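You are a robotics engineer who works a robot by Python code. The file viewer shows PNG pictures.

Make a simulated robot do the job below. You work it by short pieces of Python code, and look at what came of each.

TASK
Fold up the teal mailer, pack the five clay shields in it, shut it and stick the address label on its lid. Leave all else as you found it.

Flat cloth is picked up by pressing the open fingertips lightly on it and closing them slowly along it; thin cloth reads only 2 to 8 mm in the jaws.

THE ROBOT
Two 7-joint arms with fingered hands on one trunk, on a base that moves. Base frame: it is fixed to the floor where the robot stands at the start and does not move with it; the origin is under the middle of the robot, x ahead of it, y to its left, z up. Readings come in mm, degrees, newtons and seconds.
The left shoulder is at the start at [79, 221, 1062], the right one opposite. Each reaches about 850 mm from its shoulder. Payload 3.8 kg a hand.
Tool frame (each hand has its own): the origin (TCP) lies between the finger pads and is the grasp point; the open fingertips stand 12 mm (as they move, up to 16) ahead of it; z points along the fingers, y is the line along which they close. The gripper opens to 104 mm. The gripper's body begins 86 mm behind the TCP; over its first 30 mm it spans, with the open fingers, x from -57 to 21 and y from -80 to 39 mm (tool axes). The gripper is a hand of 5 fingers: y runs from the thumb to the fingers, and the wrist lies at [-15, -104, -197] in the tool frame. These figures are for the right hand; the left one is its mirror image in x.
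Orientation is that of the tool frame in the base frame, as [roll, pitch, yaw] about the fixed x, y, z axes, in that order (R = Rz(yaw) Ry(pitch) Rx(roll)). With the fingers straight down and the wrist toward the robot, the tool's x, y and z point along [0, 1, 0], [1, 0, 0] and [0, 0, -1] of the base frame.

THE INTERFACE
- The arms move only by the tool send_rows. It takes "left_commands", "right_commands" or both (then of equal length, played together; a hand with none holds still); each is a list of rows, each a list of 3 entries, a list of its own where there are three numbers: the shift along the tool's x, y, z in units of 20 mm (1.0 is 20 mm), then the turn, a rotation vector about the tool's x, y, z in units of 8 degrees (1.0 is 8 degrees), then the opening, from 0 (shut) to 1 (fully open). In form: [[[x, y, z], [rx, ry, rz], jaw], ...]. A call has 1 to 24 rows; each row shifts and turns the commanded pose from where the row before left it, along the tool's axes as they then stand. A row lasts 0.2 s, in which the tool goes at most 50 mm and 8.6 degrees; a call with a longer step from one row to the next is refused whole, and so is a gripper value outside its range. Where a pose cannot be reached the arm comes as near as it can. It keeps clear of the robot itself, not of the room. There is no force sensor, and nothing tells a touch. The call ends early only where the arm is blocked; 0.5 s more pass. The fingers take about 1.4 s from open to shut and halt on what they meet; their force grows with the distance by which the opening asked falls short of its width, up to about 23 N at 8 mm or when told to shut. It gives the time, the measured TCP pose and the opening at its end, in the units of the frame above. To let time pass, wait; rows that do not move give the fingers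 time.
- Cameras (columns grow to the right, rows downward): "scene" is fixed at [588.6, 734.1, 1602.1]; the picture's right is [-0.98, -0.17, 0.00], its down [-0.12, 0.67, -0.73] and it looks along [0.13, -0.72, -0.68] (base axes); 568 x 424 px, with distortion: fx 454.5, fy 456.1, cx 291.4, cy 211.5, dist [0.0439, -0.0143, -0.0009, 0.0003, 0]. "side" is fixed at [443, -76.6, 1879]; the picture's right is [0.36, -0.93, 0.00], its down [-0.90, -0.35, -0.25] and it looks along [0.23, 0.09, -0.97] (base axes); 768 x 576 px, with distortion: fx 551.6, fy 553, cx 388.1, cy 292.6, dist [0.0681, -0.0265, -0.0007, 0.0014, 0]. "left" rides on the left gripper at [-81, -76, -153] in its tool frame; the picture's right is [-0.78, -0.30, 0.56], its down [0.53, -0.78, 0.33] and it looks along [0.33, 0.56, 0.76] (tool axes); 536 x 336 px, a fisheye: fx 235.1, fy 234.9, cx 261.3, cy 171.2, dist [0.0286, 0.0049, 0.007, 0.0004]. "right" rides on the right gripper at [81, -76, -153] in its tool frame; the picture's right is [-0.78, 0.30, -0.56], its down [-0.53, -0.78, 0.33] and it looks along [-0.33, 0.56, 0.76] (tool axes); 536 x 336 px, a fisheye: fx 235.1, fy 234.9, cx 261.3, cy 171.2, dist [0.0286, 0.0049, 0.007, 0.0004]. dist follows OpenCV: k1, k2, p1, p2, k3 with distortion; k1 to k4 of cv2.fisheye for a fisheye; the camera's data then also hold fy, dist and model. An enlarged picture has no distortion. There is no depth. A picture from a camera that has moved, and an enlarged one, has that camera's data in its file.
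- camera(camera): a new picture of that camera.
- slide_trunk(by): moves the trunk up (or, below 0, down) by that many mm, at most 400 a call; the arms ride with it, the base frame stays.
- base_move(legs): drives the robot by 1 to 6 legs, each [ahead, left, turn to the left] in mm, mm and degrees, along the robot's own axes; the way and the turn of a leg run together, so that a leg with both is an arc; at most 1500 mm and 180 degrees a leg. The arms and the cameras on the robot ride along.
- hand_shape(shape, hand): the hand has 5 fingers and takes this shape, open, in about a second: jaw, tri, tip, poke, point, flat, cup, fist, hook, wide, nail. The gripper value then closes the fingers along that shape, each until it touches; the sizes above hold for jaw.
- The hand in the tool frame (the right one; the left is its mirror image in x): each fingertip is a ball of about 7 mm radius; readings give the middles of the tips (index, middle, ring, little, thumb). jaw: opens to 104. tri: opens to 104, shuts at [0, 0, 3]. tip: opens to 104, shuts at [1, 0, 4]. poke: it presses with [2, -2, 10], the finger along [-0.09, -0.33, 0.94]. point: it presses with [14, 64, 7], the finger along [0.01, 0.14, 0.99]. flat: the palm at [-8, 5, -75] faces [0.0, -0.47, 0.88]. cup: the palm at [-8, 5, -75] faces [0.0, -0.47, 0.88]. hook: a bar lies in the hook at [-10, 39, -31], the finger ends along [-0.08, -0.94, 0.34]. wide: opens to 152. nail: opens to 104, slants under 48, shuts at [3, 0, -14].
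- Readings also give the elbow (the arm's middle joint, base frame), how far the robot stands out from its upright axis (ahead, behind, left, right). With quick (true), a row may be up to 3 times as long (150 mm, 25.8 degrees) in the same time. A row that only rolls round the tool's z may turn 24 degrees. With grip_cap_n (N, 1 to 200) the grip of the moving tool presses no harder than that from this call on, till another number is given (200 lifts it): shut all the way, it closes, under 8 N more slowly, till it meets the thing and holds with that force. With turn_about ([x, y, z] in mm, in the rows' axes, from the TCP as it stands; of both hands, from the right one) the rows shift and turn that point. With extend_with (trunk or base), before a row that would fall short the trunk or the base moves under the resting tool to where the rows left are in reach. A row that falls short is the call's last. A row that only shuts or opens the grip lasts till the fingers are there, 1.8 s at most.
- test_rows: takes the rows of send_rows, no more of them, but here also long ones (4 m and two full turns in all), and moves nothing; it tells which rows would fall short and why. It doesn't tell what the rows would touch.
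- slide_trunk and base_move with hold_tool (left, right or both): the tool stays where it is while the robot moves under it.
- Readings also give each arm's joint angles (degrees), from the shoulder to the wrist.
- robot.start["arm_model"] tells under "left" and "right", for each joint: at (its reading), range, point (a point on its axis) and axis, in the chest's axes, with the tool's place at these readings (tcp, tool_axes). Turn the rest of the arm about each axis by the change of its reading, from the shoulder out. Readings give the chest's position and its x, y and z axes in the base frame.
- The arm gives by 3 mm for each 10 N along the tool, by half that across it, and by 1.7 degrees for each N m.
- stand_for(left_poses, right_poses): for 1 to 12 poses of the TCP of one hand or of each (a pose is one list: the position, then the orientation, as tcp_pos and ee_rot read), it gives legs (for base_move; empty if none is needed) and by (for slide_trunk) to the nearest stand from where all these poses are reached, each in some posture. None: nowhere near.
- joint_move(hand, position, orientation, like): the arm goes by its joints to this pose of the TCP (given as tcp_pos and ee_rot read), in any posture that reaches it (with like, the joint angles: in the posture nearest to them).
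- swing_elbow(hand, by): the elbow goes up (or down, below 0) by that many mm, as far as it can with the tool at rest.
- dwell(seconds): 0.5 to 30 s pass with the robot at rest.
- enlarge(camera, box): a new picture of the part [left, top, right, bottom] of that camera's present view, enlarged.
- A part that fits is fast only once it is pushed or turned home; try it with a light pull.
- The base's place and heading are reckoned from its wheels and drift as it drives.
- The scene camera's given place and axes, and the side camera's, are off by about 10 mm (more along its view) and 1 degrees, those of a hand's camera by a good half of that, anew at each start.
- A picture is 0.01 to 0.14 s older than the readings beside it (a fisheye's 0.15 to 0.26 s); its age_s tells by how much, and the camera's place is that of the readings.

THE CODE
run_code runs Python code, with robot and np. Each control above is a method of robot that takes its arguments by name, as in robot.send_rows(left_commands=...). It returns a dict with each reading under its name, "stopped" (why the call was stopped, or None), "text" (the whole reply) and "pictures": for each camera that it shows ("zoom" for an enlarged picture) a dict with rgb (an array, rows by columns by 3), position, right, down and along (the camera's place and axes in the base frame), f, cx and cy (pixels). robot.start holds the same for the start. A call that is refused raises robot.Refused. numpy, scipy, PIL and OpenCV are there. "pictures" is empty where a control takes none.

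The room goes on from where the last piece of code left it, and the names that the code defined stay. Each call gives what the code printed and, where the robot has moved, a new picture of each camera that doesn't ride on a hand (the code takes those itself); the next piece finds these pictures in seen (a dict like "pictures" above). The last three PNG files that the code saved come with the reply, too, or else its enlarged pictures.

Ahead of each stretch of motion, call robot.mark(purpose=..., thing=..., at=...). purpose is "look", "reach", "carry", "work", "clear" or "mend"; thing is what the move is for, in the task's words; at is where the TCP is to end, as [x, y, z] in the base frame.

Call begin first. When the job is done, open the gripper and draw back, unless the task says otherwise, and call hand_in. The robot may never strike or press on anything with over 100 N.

Request:
begin()

```text
The code runs in /workdir/runs/start0.
t: 0.0
left_tcp_pos: [490.8, 468.2, 988.3]
left_ee_rot: [-180.0, -0.1, 90.0]
left_finger_gap: 103.6
left_shape: jaw
left_fingertips: [[-6.2, 58.1, 3.0], [11.7, 58.9, 3.8], [27.4, 60.5, 0.4], [43.3, 56.9, -19.4], [0.5, -59.8, 2.4]]
left_joint angles: [19.0, 76.4, 26.2, 105.7, 77.1, -86.9, 9.4]
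left_elbow: [109.7, 505.1, 1011.5]
right_tcp_pos: [527.5, -320.9, 1074.9]
right_ee_rot: [180.0, 0.0, 90.1]
right_finger_gap: 103.4
right_shape: jaw
right_fingertips: [[6.2, 58.2, 3.1], [-10.5, 59.3, 3.8], [-28.1, 58.5, 0.2], [-43.0, 56.7, -19.4], [-0.1, -59.6, 1.9]]
right_joint angles: [3.9, 118.3, 31.3, 106.3, 103.9, -66.9, 31.7]
right_elbow: [130.7, -470.6, 1206.6]
trunk travel left (down, up): [-150.0, 306.0]
robot x, y, heading: [-0.3, 2.7, 0.0]
stands out: [604.0, 326.0, 571.0, 548.0]
chest position: [40.5, 1.7, 1072.3]
chest axes: [[0.97, 0.0, -0.243], [0.0, 1.0, 0.0], [0.243, 0.0, 0.97]]
at 0 s; pictures: scene, side
```

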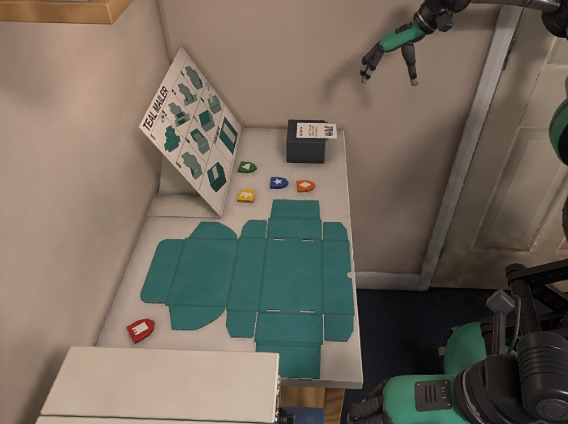

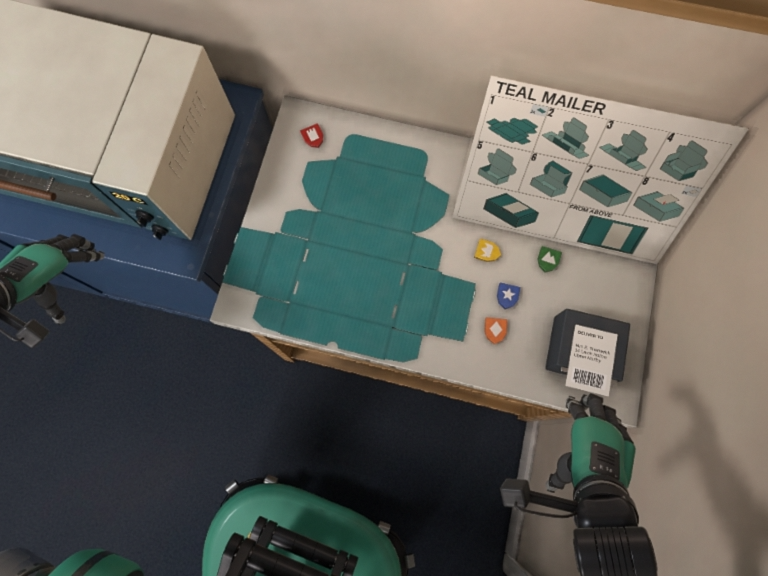

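```python
from PIL import Image
import cv2, json
def save(p,name,scale=1):
    im=Image.fromarray(p['rgb'])
    if scale!=1: im=im.resize((int(im.width*scale),int(im.height*scale)),Image.LANCZOS)
    im.save(name)
r=robot.enlarge(camera='side',box=[440,60,760,280]); print(r['text']); z=r['pictures']['zoom']; print(z['rgb'].shape, {k:v for k,v in z.items() if k!='rgb'})
save(z,'a.png')
r=robot.enlarge(camera='side',box=[200,100,500,380]); save(r['pictures']['zoom'],'b.png')
r=robot.enlarge(camera='scene',box=[110,180,380,400]); save(r['pictures']['zoom'],'c.png')
print(robot.start.keys())
print(robot.start['arm_model'])
print([m for m in dir(robot) if not m.startswith('_')])
```

```text
2.47 times; it has an f, cx and cy of its own
(576, 768, 3) {'position': array([ 443. ,  -76.6, 1879. ]), 'right': array([ 0.3637, -0.9315,  0.    ]), 'down': array([-0.9029, -0.3526, -0.246 ]), 'along': array([ 0.2291,  0.0895, -0.9693]), 'f': 1362.6, 'cx': -126.3, 'cy': 585.8, 'age_s': 0.025}
dict_keys(['stopped', 'text', 't', 'left_tcp_pos', 'left_ee_rot', 'left_finger_gap', 'left_shape', 'left_fingertips', 'left_joint angles', 'left_elbow', 'right_tcp_pos', 'right_ee_rot', 'right_finger_gap', 'right_shape', 'right_fingertips', 'right_joint angles', 'right_elbow', 'trunk travel left (down, up)', 'robot x, y, heading', 'stands out', 'chest position', 'chest axes', 'pictures', 'arm_model'])
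{'left': {'at': [19.02, 76.4, 26.17, 105.7, 77.14, -86.89, 9.41], 'range': [[-66.0, 170.0], [-23.0, 147.0], [-147.0, 147.0], [2.0, 144.0], [-164.0, 164.0], [-115.0, 115.0], [-172.0, 172.0]], 'point': [[39.7, 152.0, 0.2], [39.7, 221.1, 0.2], [46.4, 306.2, -19.3], [83.0, 508.0, -44.0], [160.3, 519.3, 32.1], [307.8, 482.9, 195.3], [350.6, 482.9, 160.8]], 'axis': [[0.0, -1.0, 0.0], [0.9453, 0.0, 0.3262], [-0.0767, -0.972, 0.2222], [0.7015, -0.211, -0.6808], [-0.6614, 0.1633, -0.7321], [-0.1028, -0.9865, -0.1272], [-0.7778, 0.0, 0.6285]], 'slides': [False, False, False, False, False, False, False], 'tcp': [457.0, 467.9, 29.4], 'tool_axes': [[0.0, 1.0, 0.0], [0.97, 0.0, 0.2429], [0.2429, 0.0, -0.97]]}, 'right': {'at': [3.88, 118.29, 31.31, 106.26, 103.91, -66.86, 31.69], 'range': [[-66.0, 170.0], [-23.0, 147.0], [-147.0, 147.0], [2.0, 144.0], [-164.0, 164.0], [-115.0, 115.0], [-172.0, 172.0]], 'point': [[39.7, -152.1, 0.2], [39.7, -221.1, 0.2], [36.9, -298.3, 41.6], [54.6, -471.0, 153.5], [144.2, -443.3, 209.1], [322.0, -335.6, 289.8], [364.8, -335.6, 255.2]], 'axis': [[0.0, -1.0, 0.0], [-0.9977, 0.0, -0.0679], [-0.0322, -0.8806, 0.4728], [-0.5695, 0.4049, 0.7153], [0.7975, 0.483, 0.3616], [0.3301, -0.851, 0.4085], [0.7778, 0.0, -0.6285]], 'slides': [False, False, False, False, False, False, False], 'tcp': [471.3, -320.6, 123.8], 'tool_axes': [[0.0001, 1.0, 0.0001], [0.97, -0.0001, 0.2429], [0.2429, 0.0001, -0.97]]}}
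['Refused', 'start']
at 0 s; pictures: a.png, b.png, c.png
```

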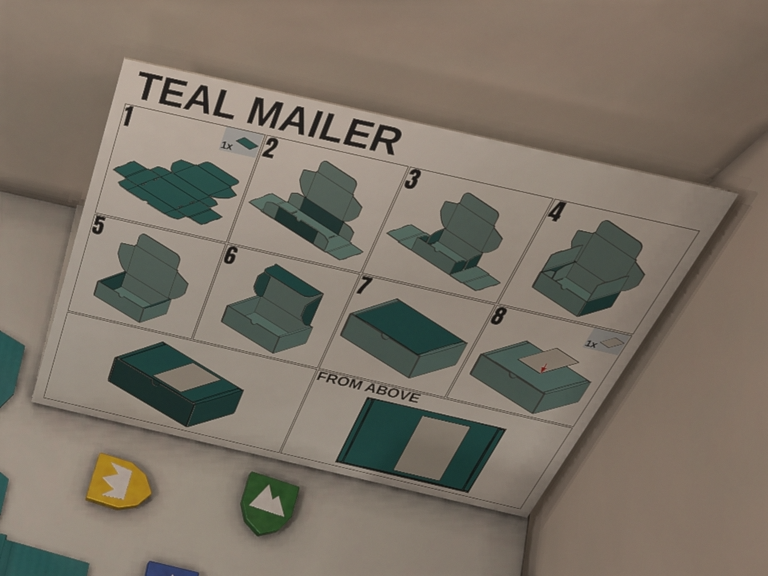

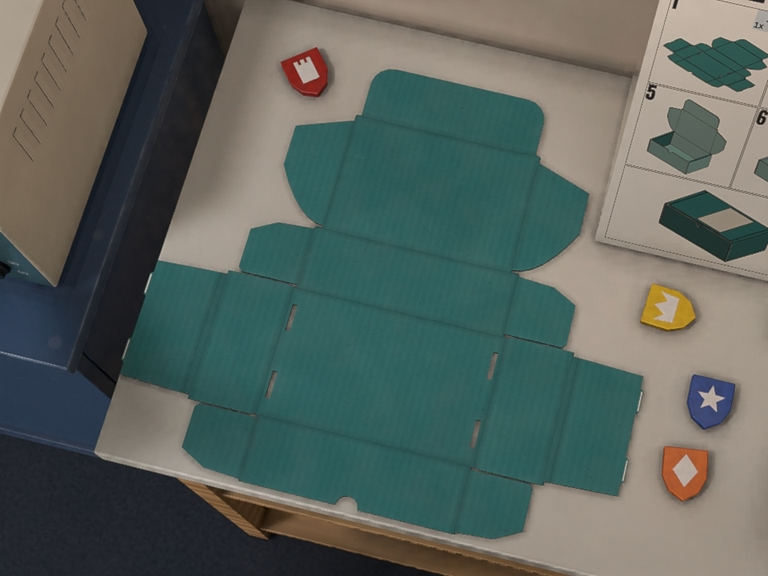

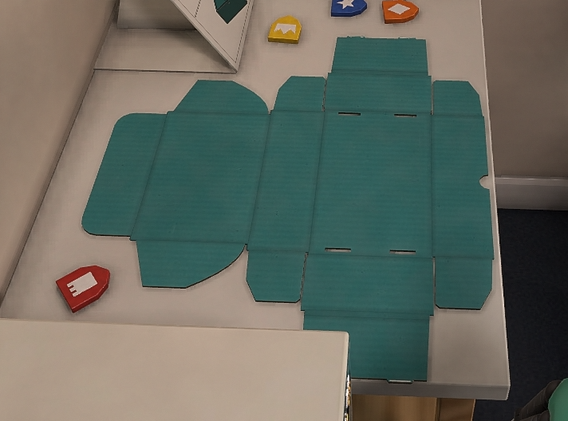

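```python
r=robot.enlarge(camera='side',box=[475,85,605,165]); save(r['pictures']['zoom'],'a.png')
r=robot.enlarge(camera='side',box=[590,115,730,195]); save(r['pictures']['zoom'],'b.png')
r=robot.enlarge(camera='side',box=[460,135,590,235]); save(r['pictures']['zoom'],'c.png')
```

```text
at 0 s; pictures: a.png, b.png, c.png
```

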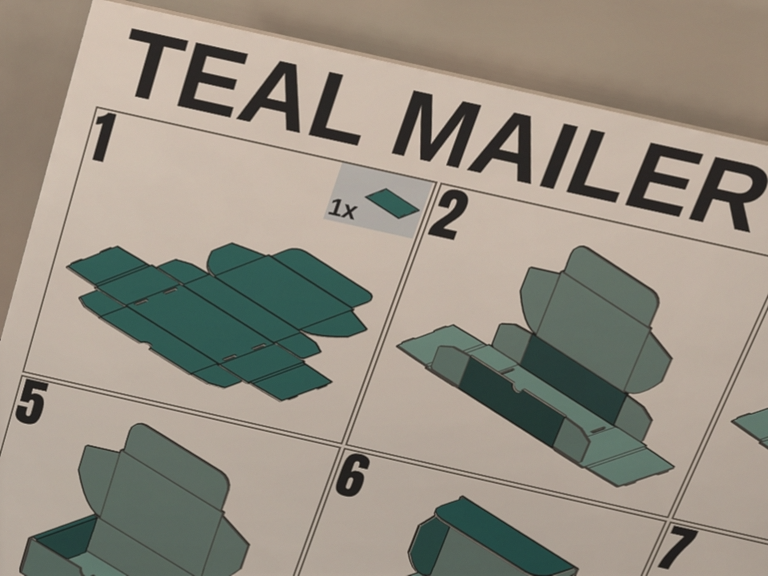

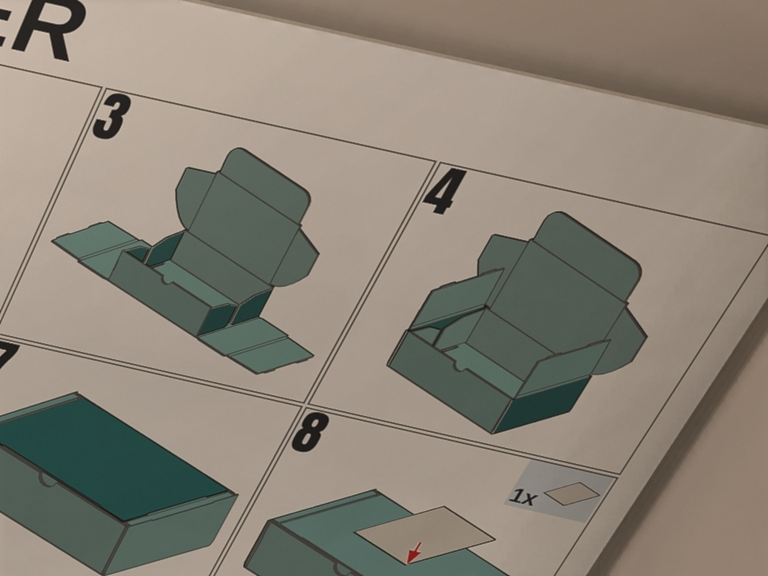

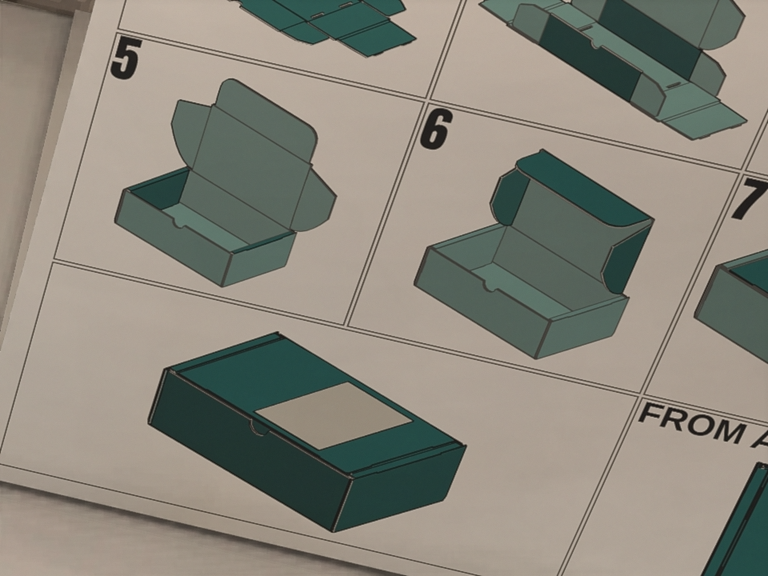

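```python
r=robot.enlarge(camera='side',box=[565,165,705,265]); save(r['pictures']['zoom'],'a.png')
r=robot.enlarge(camera='side',box=[520,295,660,415]); save(r['pictures']['zoom'],'b.png')
r=robot.enlarge(camera='scene',box=[260,100,360,180]); save(r['pictures']['zoom'],'c.png')
```

```text
at 0 s; pictures: a.png, b.png, c.png
```

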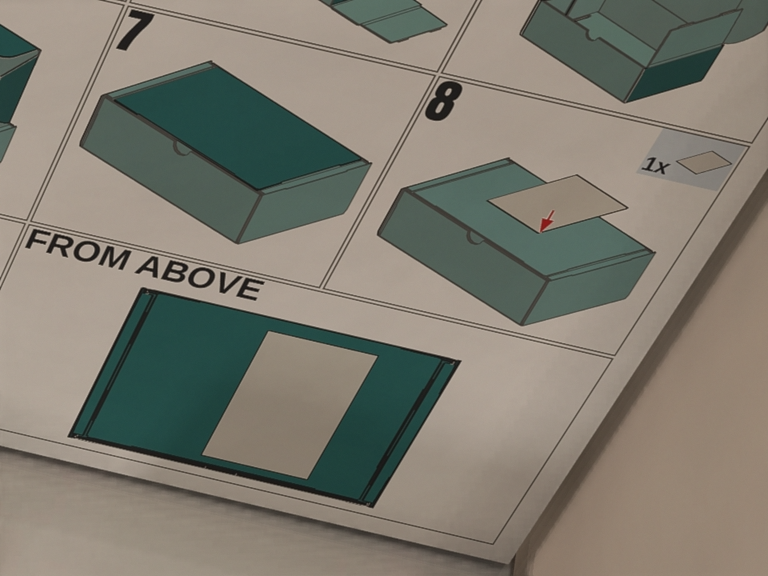

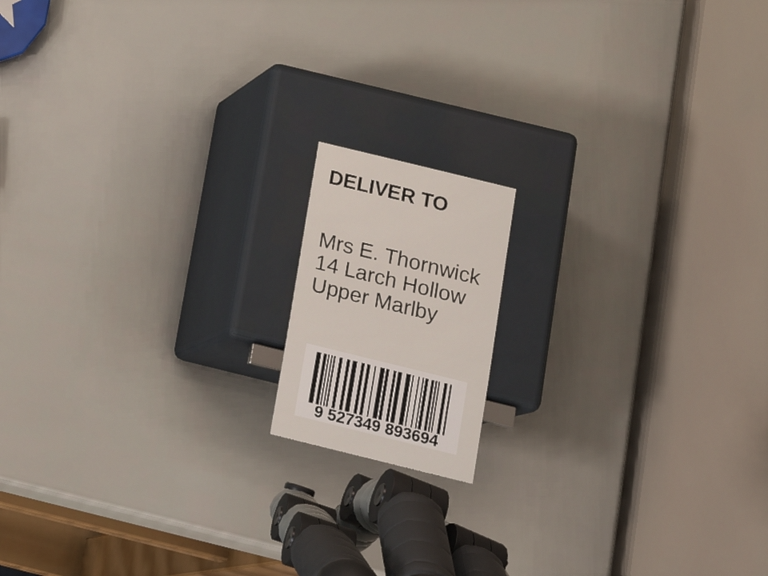

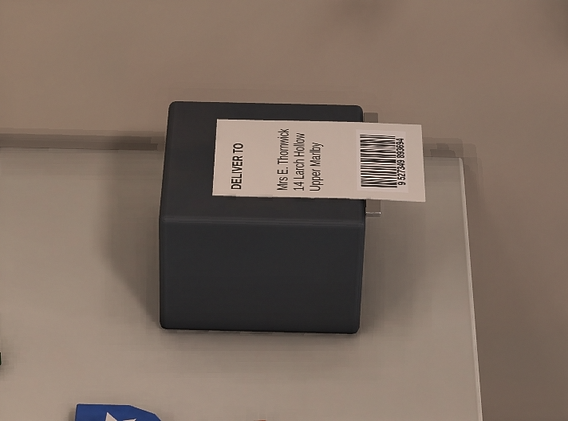

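```python
def ray(p,u,v):
    if 'dist' in p and p.get('dist') is not None:
        K=np.array([[p['f'],0,p['cx']],[0,p.get('fy',p['f']),p['cy']],[0,0,1.]])
        pts=np.array([[[u,v]]],dtype=np.float64)
        if 'fish' in str(p.get('model','')):
            x,y=cv2.fisheye.undistortPoints(pts,K,np.array(p['dist'],float))[0,0]
        else:
            x,y=cv2.undistortPoints(pts,K,np.array(p['dist'],float))[0,0]
    else:
        x=(u-p['cx'])/p['f']; y=(v-p['cy'])/p['f']
    d=np.array(p['right'])*x+np.array(p['down'])*y+np.array(p['along'])
    return np.array(p['position'],float), d/np.linalg.norm(d)
def tri(*rays):
    A=np.zeros((3,3));b=np.zeros(3)
    for o,d in rays:
        M=np.eye(3)-np.outer(d,d);A+=M;b+=M@o
    X=np.linalg.solve(A,b)
    return X,[round(float(np.linalg.norm(np.cross(X-o,d))),1) for o,d in rays]
def onz(r,z):
    o,d=r; return o+d*(z-o[2])/d[2]
np.set_printoptions(precision=1,suppress=True)
S0=robot.start['pictures']
for k in S0: print(k,{a:b for a,b in S0[k].items() if a!='rgb'})
def zoom(cam,box,name=None):
    z=robot.enlarge(camera=cam,box=box)['pictures']['zoom']
    if name: save(z,name)
    return z
Z1=zoom('side',[215,205,365,345],'a.png')
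Z2=zoom('side',[345,225,495,375],'b.png')
Z3=zoom('side',[280,115,460,265],'c.png')
```

```text
scene {'position': array([ 588.6,  734.1, 1602.1]), 'right': array([-1. , -0.2,  0. ]), 'down': array([-0.1,  0.7, -0.7]), 'along': array([ 0.1, -0.7, -0.7]), 'f': 454.5, 'cx': 291.4, 'cy': 211.5, 'fy': 456.1, 'dist': array([ 0., -0., -0.,  0.,  0.]), 'model': 'radial', 'age_s': 0.035}
right {'position': array([ 451. , -238.3, 1229.8]), 'right': array([ 0.3, -0.8,  0.6]), 'down': array([-0.8, -0.5, -0.3]), 'along': array([ 0.6, -0.3, -0.8]), 'f': 235.1, 'cx': 261.3, 'cy': 171.2, 'fy': 234.9, 'dist': array([0., 0., 0., 0.]), 'model': 'fisheye', 'age_s': 0.242}
left {'position': array([ 415.7,  387.3, 1141.8]), 'right': array([-0.3, -0.8, -0.6]), 'down': array([-0.8,  0.5, -0.3]), 'along': array([ 0.6,  0.3, -0.8]), 'f': 235.1, 'cx': 261.3, 'cy': 171.2, 'fy': 234.9, 'dist': array([0., 0., 0., 0.]), 'model': 'fisheye', 'age_s': 0.255}
side {'position': array([ 443. ,  -76.6, 1879. ]), 'right': array([ 0.4, -0.9,  0. ]), 'down': array([-0.9, -0.4, -0.2]), 'along': array([ 0.2,  0.1, -1. ]), 'f': 551.6, 'cx': 388.1, 'cy': 292.6, 'fy': 553.0, 'dist': array([ 0.1, -0. , -0. ,  0. ,  0. ]), 'model': 'radial', 'age_s': 0.025}
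at 0 s; pictures: a.png, b.png, c.png
```

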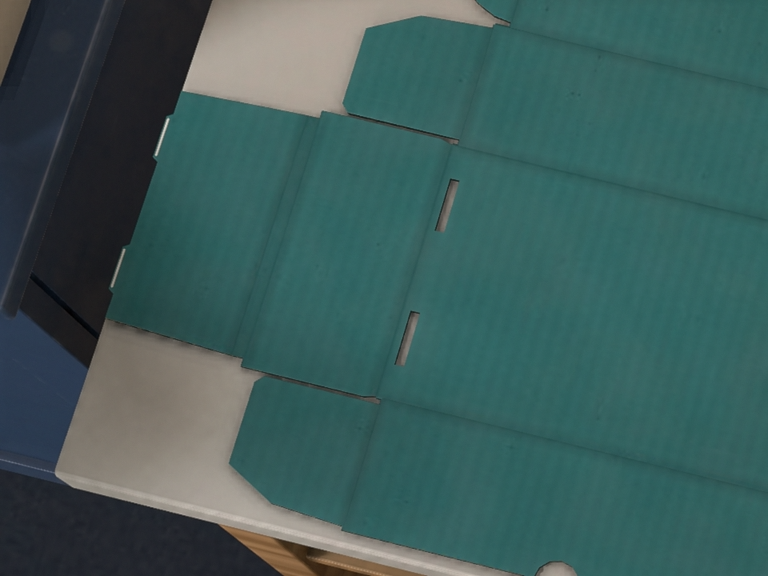

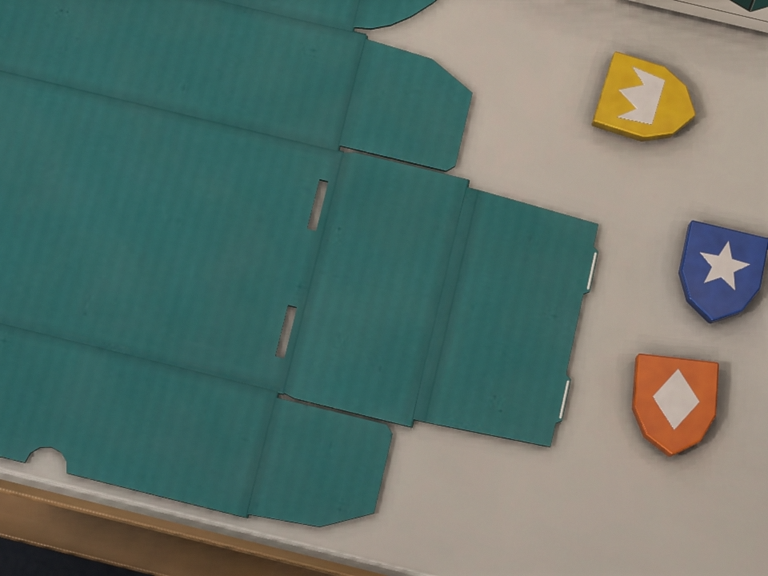

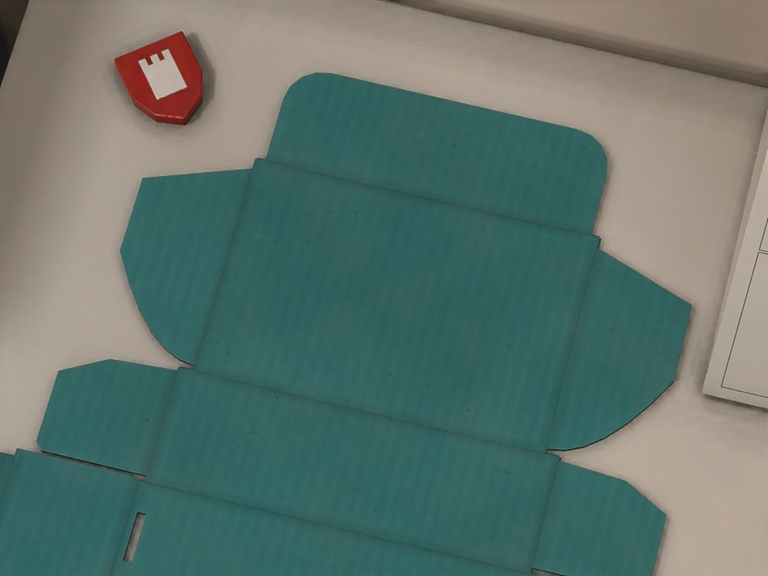

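```python
Y1=zoom('scene',[215,285,365,395],'a.png')
Y2=zoom('scene',[220,185,365,285],'b.png')
Y3=zoom('scene',[115,205,275,345],'c.png')
```

```text
at 0 s; pictures: a.png, b.png, c.png
```

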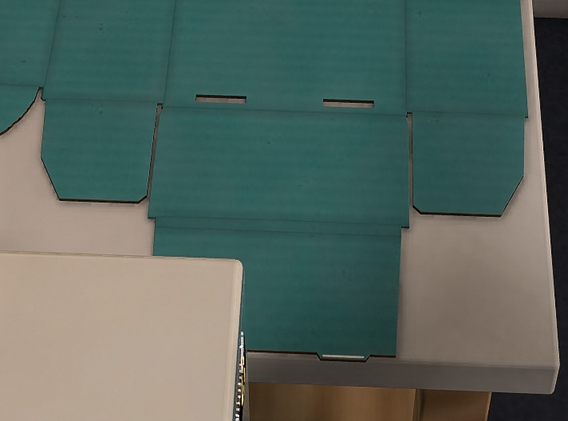

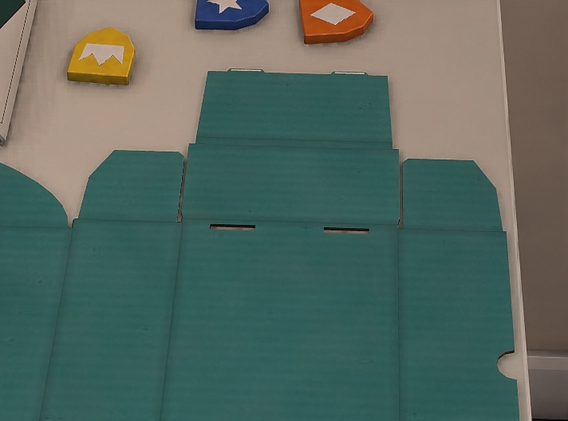

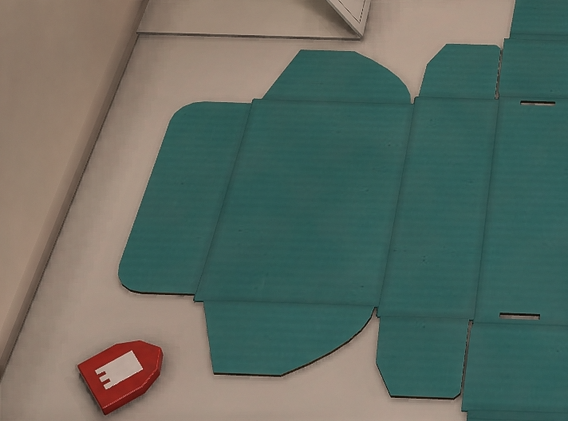

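```python
pairs={
'slotL_back':((Z1,447,206),(Y1,221,99)),
'slotL_front':((Z1,408,339),(Y1,348,104)),
'slotR_back':((Z2,318,205),(Y2,233,228)),
'slotR_front':((Z2,286,331),(Y2,346,231)),
'innerL_frontcorner':((Z1,107,320),(Y1,396,354)),
'outerL_back':((Z1,321,111),(Y1,148,217)),
'outerL_front':((Z1,242,367),(Y1,409,227)),
'innerR_back':((Z2,599,224),(Y2,208,71)),
'innerR_front':((Z2,551,446),(Y2,388,76)),
'outerR_back':((Z2,469,180),(Y2,189,144)),
'outerR_front':((Z2,412,427),(Y2,399,150)),
'frontwall_L':((Z1,342,530),(Y1,527,117)),
'frontwall_R':((Z2,248,517),(Y2,506,232)),
'lid_L':((Z3,256,158),(Y3,195,300)),
'lid_R':((Z3,600,237),(Y3,253,99)),
'wingL':((Z3,143,178),(Y3,213,373)),
'wingR':((Z3,692,305),(Y3,301,50)),
}
P={}
for k,(a,b) in pairs.items():
    X,e=tri(ray(*a),ray(*b));P[k]=X;print(k,X,e)
```

```text
slotL_back [712.9 204.8 816.3] [6.7, 6.7]
slotL_front [644.5 195.4 815.6] [6.9, 6.9]
slotR_back [739.6   4.8 812.8] [6.5, 6.5]
slotR_front [671.1  -4.2 813.4] [6.9, 6.9]
innerL_frontcorner [600.2 333.6 818. ] [7.2, 7.2]
outerL_back [735.1 282.2 817.6] [6.5, 6.5]
outerL_front [602.7 263.8 816.1] [7.0, 7.0]
innerR_back [ 783.9 -135.1  811.2] [6.7, 6.7]
innerR_front [ 664.6 -150.8  811.7] [6.8, 6.8]
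outerR_back [781.5 -63.8 811.5] [6.6, 6.6]
outerR_front [648.3 -81.8 811.7] [7.0, 7.0]
frontwall_L [548.  186.6 815.2] [7.4, 7.4]
frontwall_R [575.3 -21.1 812.8] [7.0, 7.0]
lid_L [935.9 230.3 816.4] [5.4, 5.4]
lid_R [962.7  39.1 812.8] [6.0, 6.0]
wingL [902.6 283.  816.6] [5.7, 5.7]
wingR [943.2 -21.  812.4] [5.9, 5.9]
at 0 s; pictures: none, as the robot has not moved
```

```python
L0=robot.camera(camera='left')['pictures']['left'];R0=robot.camera(camera='right')['pictures']['right']
save(L0,'a.png',2);save(R0,'b.png',2)
save(S0['side'],'c.png',1.5)
```

```text
at 0 s; pictures: a.png, b.png, c.png
```

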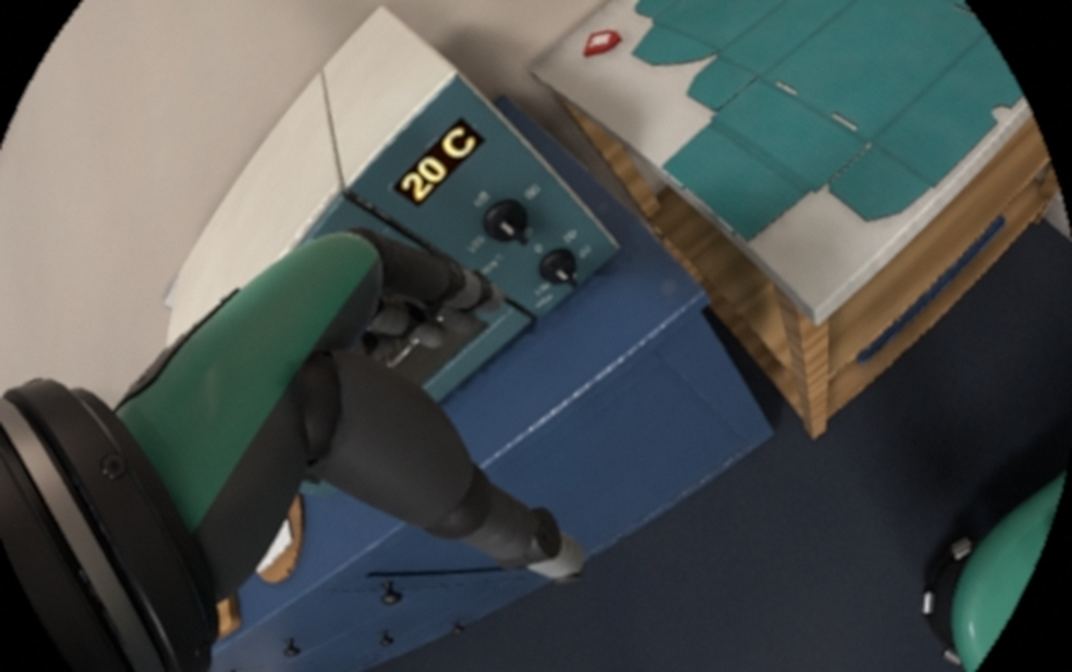

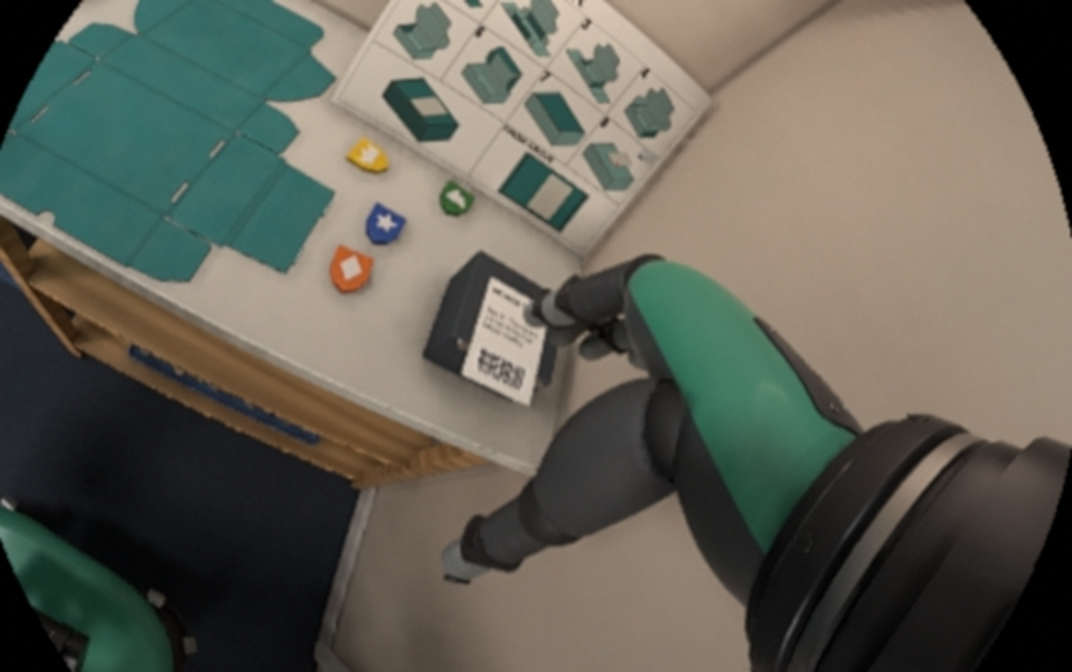

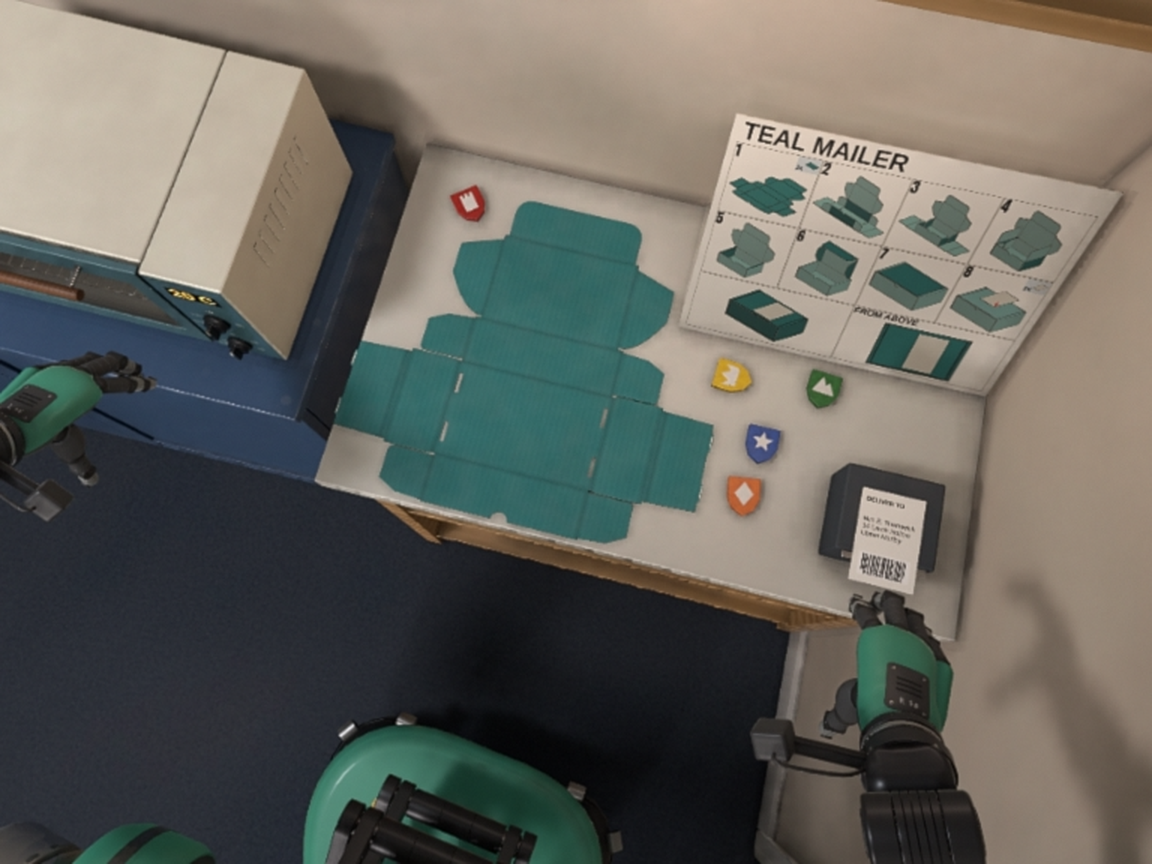

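```python
LZ=zoom('left',[300,0,530,170],'a.png')
RZ=zoom('right',[0,0,200,160],'b.png')
RZ2=zoom('right',[150,60,300,210],'c.png')
```

```text
at 0 s; pictures: a.png, b.png, c.png
```

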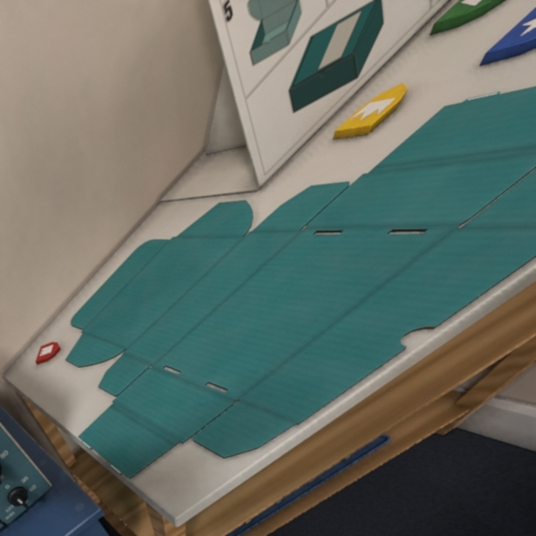

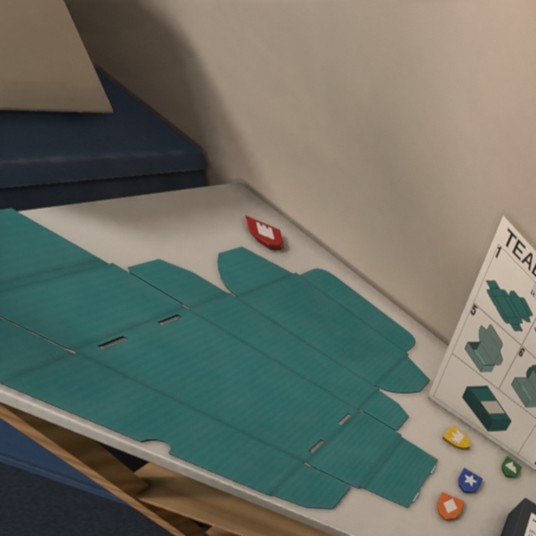

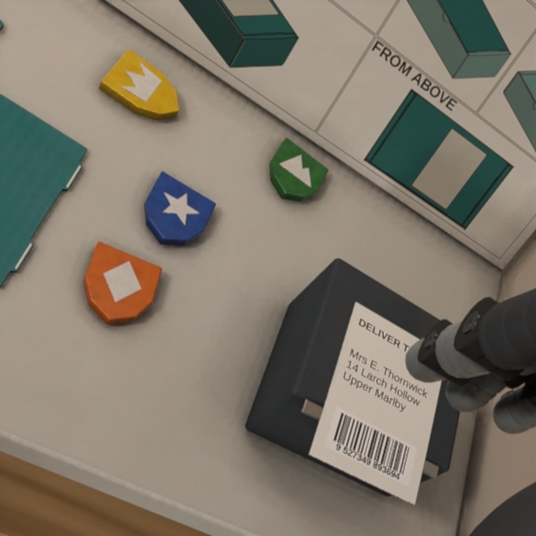

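```python
F1=zoom('side',[0,220,130,340],'a.png')
F2=zoom('side',[520,385,660,505],'b.png')
F3=zoom('scene',[345,10,445,95],'c.png')
from scipy.spatial.transform import Rotation as Rot
def Rm(e): return Rot.from_euler('xyz',e,degrees=True).as_matrix()
st=robot.start
for h in ('left','right'):
    print(h,np.array(st[h+'_tcp_pos'])+np.array(st[h+'_fingertips'])@Rm(st[h+'_ee_rot']).T)
def proj(p,X):
    X=np.atleast_2d(X).astype(float)-np.array(p['position'])
    Q=np.stack([X@np.array(p['right']),X@np.array(p['down']),X@np.array(p['along'])],1)
    if p.get('dist') is not None:
        K=np.array([[p['f'],0,p['cx']],[0,p.get('fy',p['f']),p['cy']],[0,0,1.]])
        if 'fish' in str(p.get('model','')):
            return cv2.fisheye.projectPoints(Q[None],np.zeros(3),np.zeros(3),K,np.array(p['dist'],float))[0][0]
        return cv2.projectPoints(Q,np.zeros(3),np.zeros(3),K,np.array(p['dist'],float))[0][:,0]
    return np.stack([p['f']*Q[:,0]/Q[:,2]+p['cx'],p['f']*Q[:,1]/Q[:,2]+p['cy']],1)
def tips(s,h): return np.array(s[h+'_tcp_pos'])+np.array(s[h+'_fingertips'])@Rm(s[h+'_ee_rot']).T
print(proj(F1,tips(st,'left')));print(proj(F2,tips(st,'right')));print(proj(F3,tips(st,'right')))
print(proj(L0,tips(st,'left'))*2);print(proj(R0,tips(st,'right'))*2)
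```

```text
left [[ 548.9  462.   985.3]
 [ 549.7  479.9  984.5]
 [ 551.3  495.6  987.9]
 [ 547.7  511.5 1007.8]
 [ 431.   468.7  985.9]]
right [[ 585.7 -314.6 1071.8]
 [ 586.8 -331.3 1071.1]
 [ 586.  -348.9 1074.7]
 [ 584.3 -363.8 1094.3]
 [ 467.9 -321.1 1073. ]]
[[547.7 159.7]
 [504.5 140.6]
 [462.  117.9]
 [386.5  92.2]
 [363.5 460.6]]
[[342.7  78. ]
 [397.3  95.4]
 [458.6 119.4]
 [532.9 141.7]
 [248.5 477. ]]
[[145.3 350.6]
 [144.7 335.9]
 [149.  313. ]
 [158.6 262.7]
 [391.3 362. ]]
[[500.2 318.6]
 [472.4 338.6]
 [443.8 350.9]
 [393.5 361.1]
 [575.8 577.1]]
[[545.6 318.3]
 [571.5 336.1]
 [601.9 354.1]
 [650.6 360.5]
 [471.8 573. ]]
at 0 s; pictures: a.png, b.png, c.png
```

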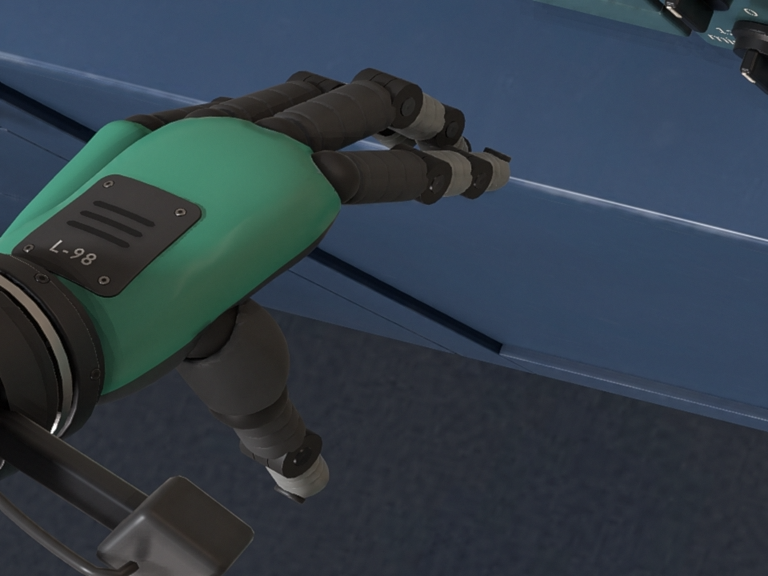

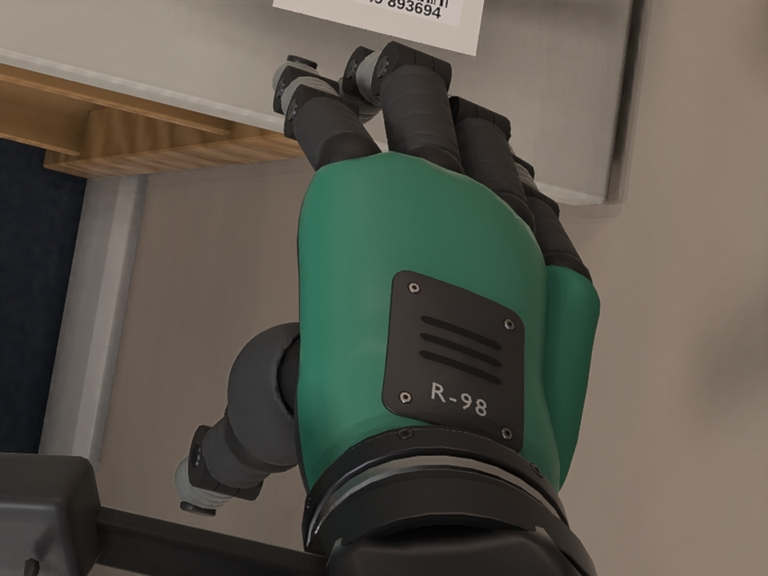

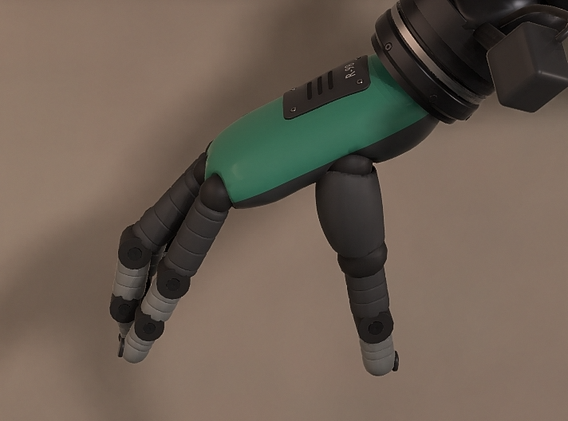

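```python
LA=zoom('left',[360,30,450,120]);LB=zoom('left',[215,120,305,210]);LC=zoom('left',[240,240,320,320])
RA=zoom('right',[70,60,170,160]);RB=zoom('right',[190,245,270,325]);RC=zoom('right',[0,10,80,90])
def tile(ps,name,cols=2,grid=False):
    ims=[p['rgb'] if isinstance(p,dict) else p for p in ps]
    H=max(i.shape[0] for i in ims);W=max(i.shape[1] for i in ims)
    rows=(len(ims)+cols-1)//cols
    out=np.zeros((rows*H,cols*W,3),np.uint8)
    for k,i in enumerate(ims):
        out[(k//cols)*H:(k//cols)*H+i.shape[0],(k%cols)*W:(k%cols)*W+i.shape[1]]=i
    Image.fromarray(out).save(name)
tile([LA,RA],'a.png');tile([LB,LC],'b.png');tile([RB,RC],'c.png')
print(LA['rgb'].shape)
```

```text
(536, 536, 3)
at 0 s; pictures: a.png, b.png, c.png
```

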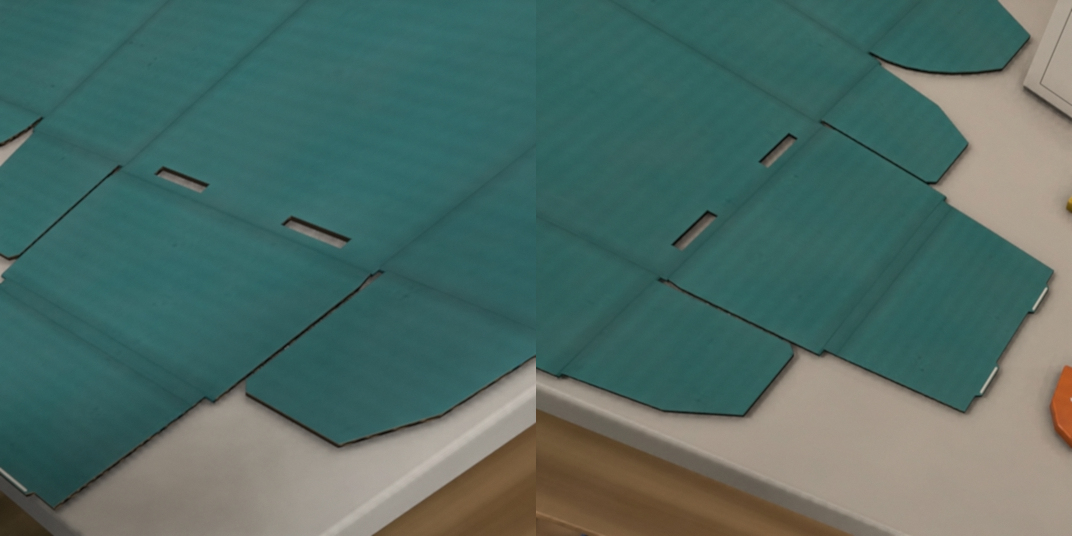

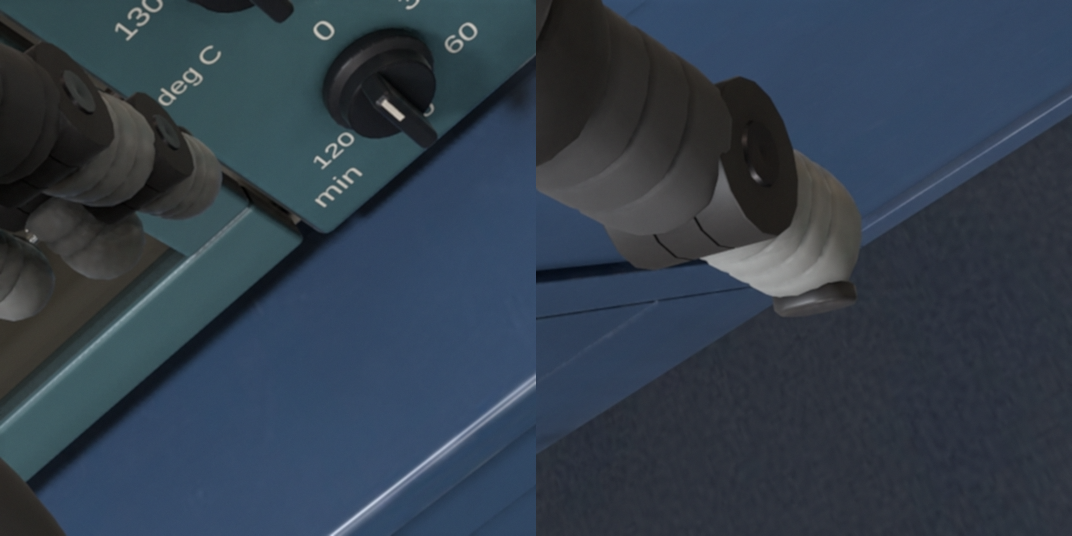

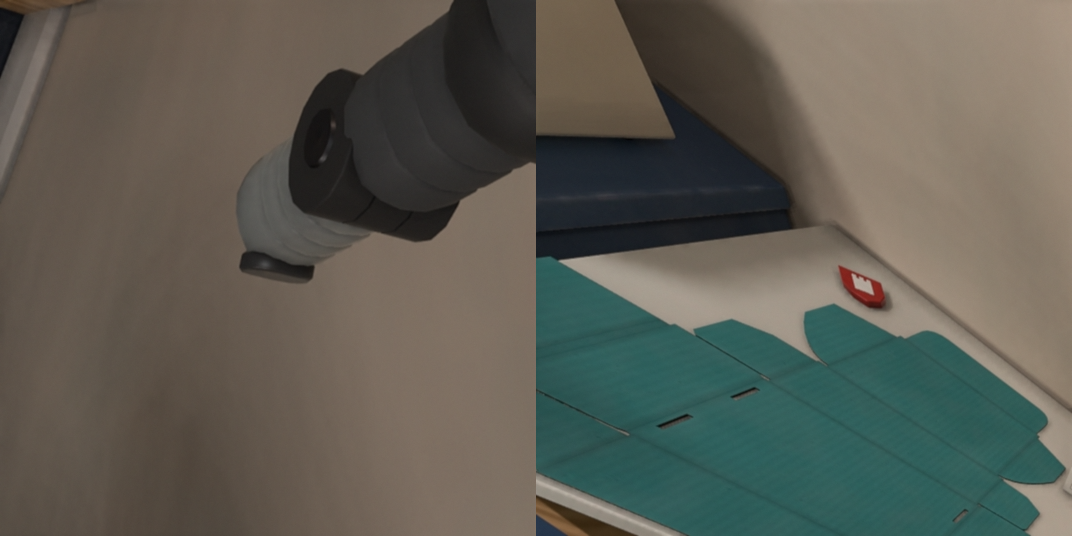

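```python
print(LA['along'],L0['along'],LA['cx'],LA['cy'],LA['f'])
from scipy.optimize import least_squares
for p,n in [(Z1,'side'),(Z2,'side'),(Z3,'side'),(F1,'side'),(F2,'side'),(Y1,'scene'),(Y2,'scene'),(Y3,'scene'),(F3,'scene'),(LZ,'left'),(LA,'left'),(LB,'left'),(LC,'left'),(RZ,'right'),(RZ2,'right'),(RA,'right'),(RB,'right'),(RC,'right'),(L0,'left'),(R0,'right'),(S0['side'],'side'),(S0['scene'],'scene')]: p['cam']=n
CAMS=['side','scene','left','right']
CAL={c:np.zeros(6) for c in CAMS}
def corr(p,cal=None):
    c=(cal or CAL)[p['cam']]
    A=np.stack([p['right'],p['down'],p['along']],1).astype(float)
    U,_,Vt=np.linalg.svd(A);A=U@Vt
    A2=A@Rot.from_rotvec(np.radians(c[3:])).as_matrix()
    q=dict(p);q['position']=np.array(p['position'])+A@c[:3];q['right'],q['down'],q['along']=A2.T
    return q
OBS=[]
for k,(a,b) in pairs.items(): OBS+=[(k,)+a,(k,)+b]
OBS+=[('slotL_back',LA,182,179),('slotL_front',LA,316,231),('innerL_frontcorner',LA,53,505),('outerL_front',LA,212,401),('frontwall_L',LA,441,414),
('slotR_back',LZ,328,233),('slotR_front',LZ,407,232),('wingL',LZ,66,360),('wingR',LZ,221,202),
('slotR_back',RA,778-536,150),('slotR_front',RA,694-536,230),('innerR_back',RA,1053-536,271),('innerR_front',RA,965-536,411),('outerR_back',RA,946-536,197),('outerR_front',RA,821-536,354),('frontwall_R',RA,562-536,376),('wingR',RA,1030-536,37),
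('slotL_back',RC,745-536,393),('slotL_front',RC,675-536,421),('wingL',RC,834-536,304),('lid_L',RC,904-536,337)]
tl=tips(st,'left');tr=tips(st,'right')
KNOWN=[(tl[0],F1,494,171,1.5),(tl[4],F1,307,477,1.5),(tr[4],F2,198,485,1.5),(tr[0],F2,298,79,2),(tr[0],F3,136,351,1),(tr[4],F3,378,360,1),
(tl[0],LB,180,178,1),(tl[4],LC,805-536,236,1),(tr[4],RB,287,209,1),(tr[0],RZ2,428,360,1)]
FLAT=set(pairs)
def bundle():
    names=sorted(set(o[0] for o in OBS))
    x0=np.concatenate([np.concatenate([CAL[c] for c in CAMS]),[815]]+[P[n] for n in names])
    def un(x): return {c:x[6*i:6*i+6] for i,c in enumerate(CAMS)},x[24],{n:x[25+3*i:28+3*i] for i,n in enumerate(names)}
    def f(x):
        cal,z,pts=un(x);res=[];cache={}
        def C(p):
            if id(p) not in cache: cache[id(p)]=corr(p,cal)
            return cache[id(p)]
        for n,p,u,v in OBS:
            q=C(p);d=np.linalg.norm(pts[n]-q['position'])
            res+=list((proj(q,pts[n])[0]-[u,v])/np.hypot(1.0,0.5*p['f']/d))
        for X,p,u,v,s in KNOWN:
            q=C(p);d=np.linalg.norm(X-q['position'])
            res+=list((proj(q,X)[0]-[u,v])*d/p['f']/s)
        for n in names:
            if n in FLAT: res.append((pts[n][2]-z)/0.4)
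        for c in CAMS:
            k=1 if c in('side','scene') else .55
            res+=list(cal[c][:3]/(np.array([7,7,12])*k))+list(cal[c][3:]/(.7*k))
        return np.array(res)
    s=least_squares(f,x0,loss='soft_l1')
    cal,z,pts=un(s.x);CAL.update(cal);P.update(pts)
    cov=np.linalg.inv(s.jac.T@s.jac)
    print('z',z,'+-',cov[24,24]**.5,'cost',s.cost);
    for c in CAMS: print(c,np.round(cal[c],2).tolist())
    return s
s=bundle()
for k in P: print(k,P[k])
print(np.round(s.fun,1))
```

```text
[ 0.6  0.3 -0.8] [ 0.6  0.3 -0.8] -340.8 684.5 755.4
z 801.706518344944 +- 1.673748525227586 cost 124.12904634927926
side [5.54, -1.28, 1.4, 0.15, 0.65, 0.21]
scene [-0.69, 4.12, 0.2, 0.26, 0.19, 0.38]
left [5.41, 5.67, 1.89, -0.99, -0.3, -0.1]
right [3.23, 2.2, -6.23, 0.08, 0.2, -0.07]
slotL_back [720.9 192.7 801.8]
slotL_front [651.3 183.6 802. ]
slotR_back [746.3  -9.3 801.7]
slotR_front [676.6 -18.2 801.9]
innerL_frontcorner [607.8 324.3 801.8]
outerL_back [744.3 271.  801.8]
outerL_front [609.5 253.6 801.7]
innerR_back [ 789.8 -150.8  801.7]
innerR_front [ 669.4 -165.8  801.8]
outerR_back [788.1 -79.1 801.6]
outerR_front [653.5 -96.3 801.6]
frontwall_L [551.9 209.  801.6]
frontwall_R [580.1 -34.9 801.5]
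lid_L [948.4 216.2 801.6]
lid_R [972.8  23.1 801.7]
wingL [914.3 270.4 801.7]
wingR [952.5 -37.4 801.6]
[  0.2   0.2   0.2   0.3   0.3   0.2   0.4  -0.7  -0.4  -0.1  -0.2   0.
   0.1   0.4   0.4  -0.    0.5  -0.4  -0.1   0.    0.3   0.2  -0.1   0.4
  -0.2  -0.1   0.1  -0.5  -0.5  -0.1   0.3   0.3  -0.1  -0.1  -0.4   0.
  -0.   -0.2   0.3  -0.3   0.4  -0.5  -0.2  -0.8 -45.5 -15.1  -0.4  38.5
   1.    0.   -0.4  -1.1   0.9   0.4  -0.5  -0.2   0.1  -0.3   0.3   0.1
  -0.3   0.2   0.1   0.1  -0.2   0.4   0.    0.3  -0.3   0.   -0.6   1.
   0.2   0.9  -0.1   0.1   7.4  -0.7   0.3  -0.1  -0.2   0.9  -0.9  -1.9
  -0.5  -1.3   0.1   0.    0.5  -0.2   0.9  -0.1  -0.1   0.5  -0.   -0.2
  -0.9   0.3  -0.9  -0.1   0.3  -0.3   0.2   0.3   0.4   0.3   0.2   0.1
  -2.8  -0.5  -0.7   0.8  -0.6   0.3   0.8  -0.1  -0.6   0.9  -0.8   0.
   0.9   0.5   0.5  -0.3  -0.4  -0.5   1.1  -0.4  -0.5   0.3  -0.4  -0.5
   0.3   0.    0.1  -0.2  -0.    0.2  -0.1  -0.2  -0.2   0.3   0.7  -0.1
   0.4  -0.1  -0.2   0.8  -0.2   0.1   0.2   0.9   0.3  -0.1   0.6   0.
   0.4   0.3   0.5   1.4   1.5   0.3  -2.6  -0.8  -0.3   0.8   0.6  -0.9
   0.2   0.5  -0.2]
at 0 s; pictures: none, as the robot has not moved
```

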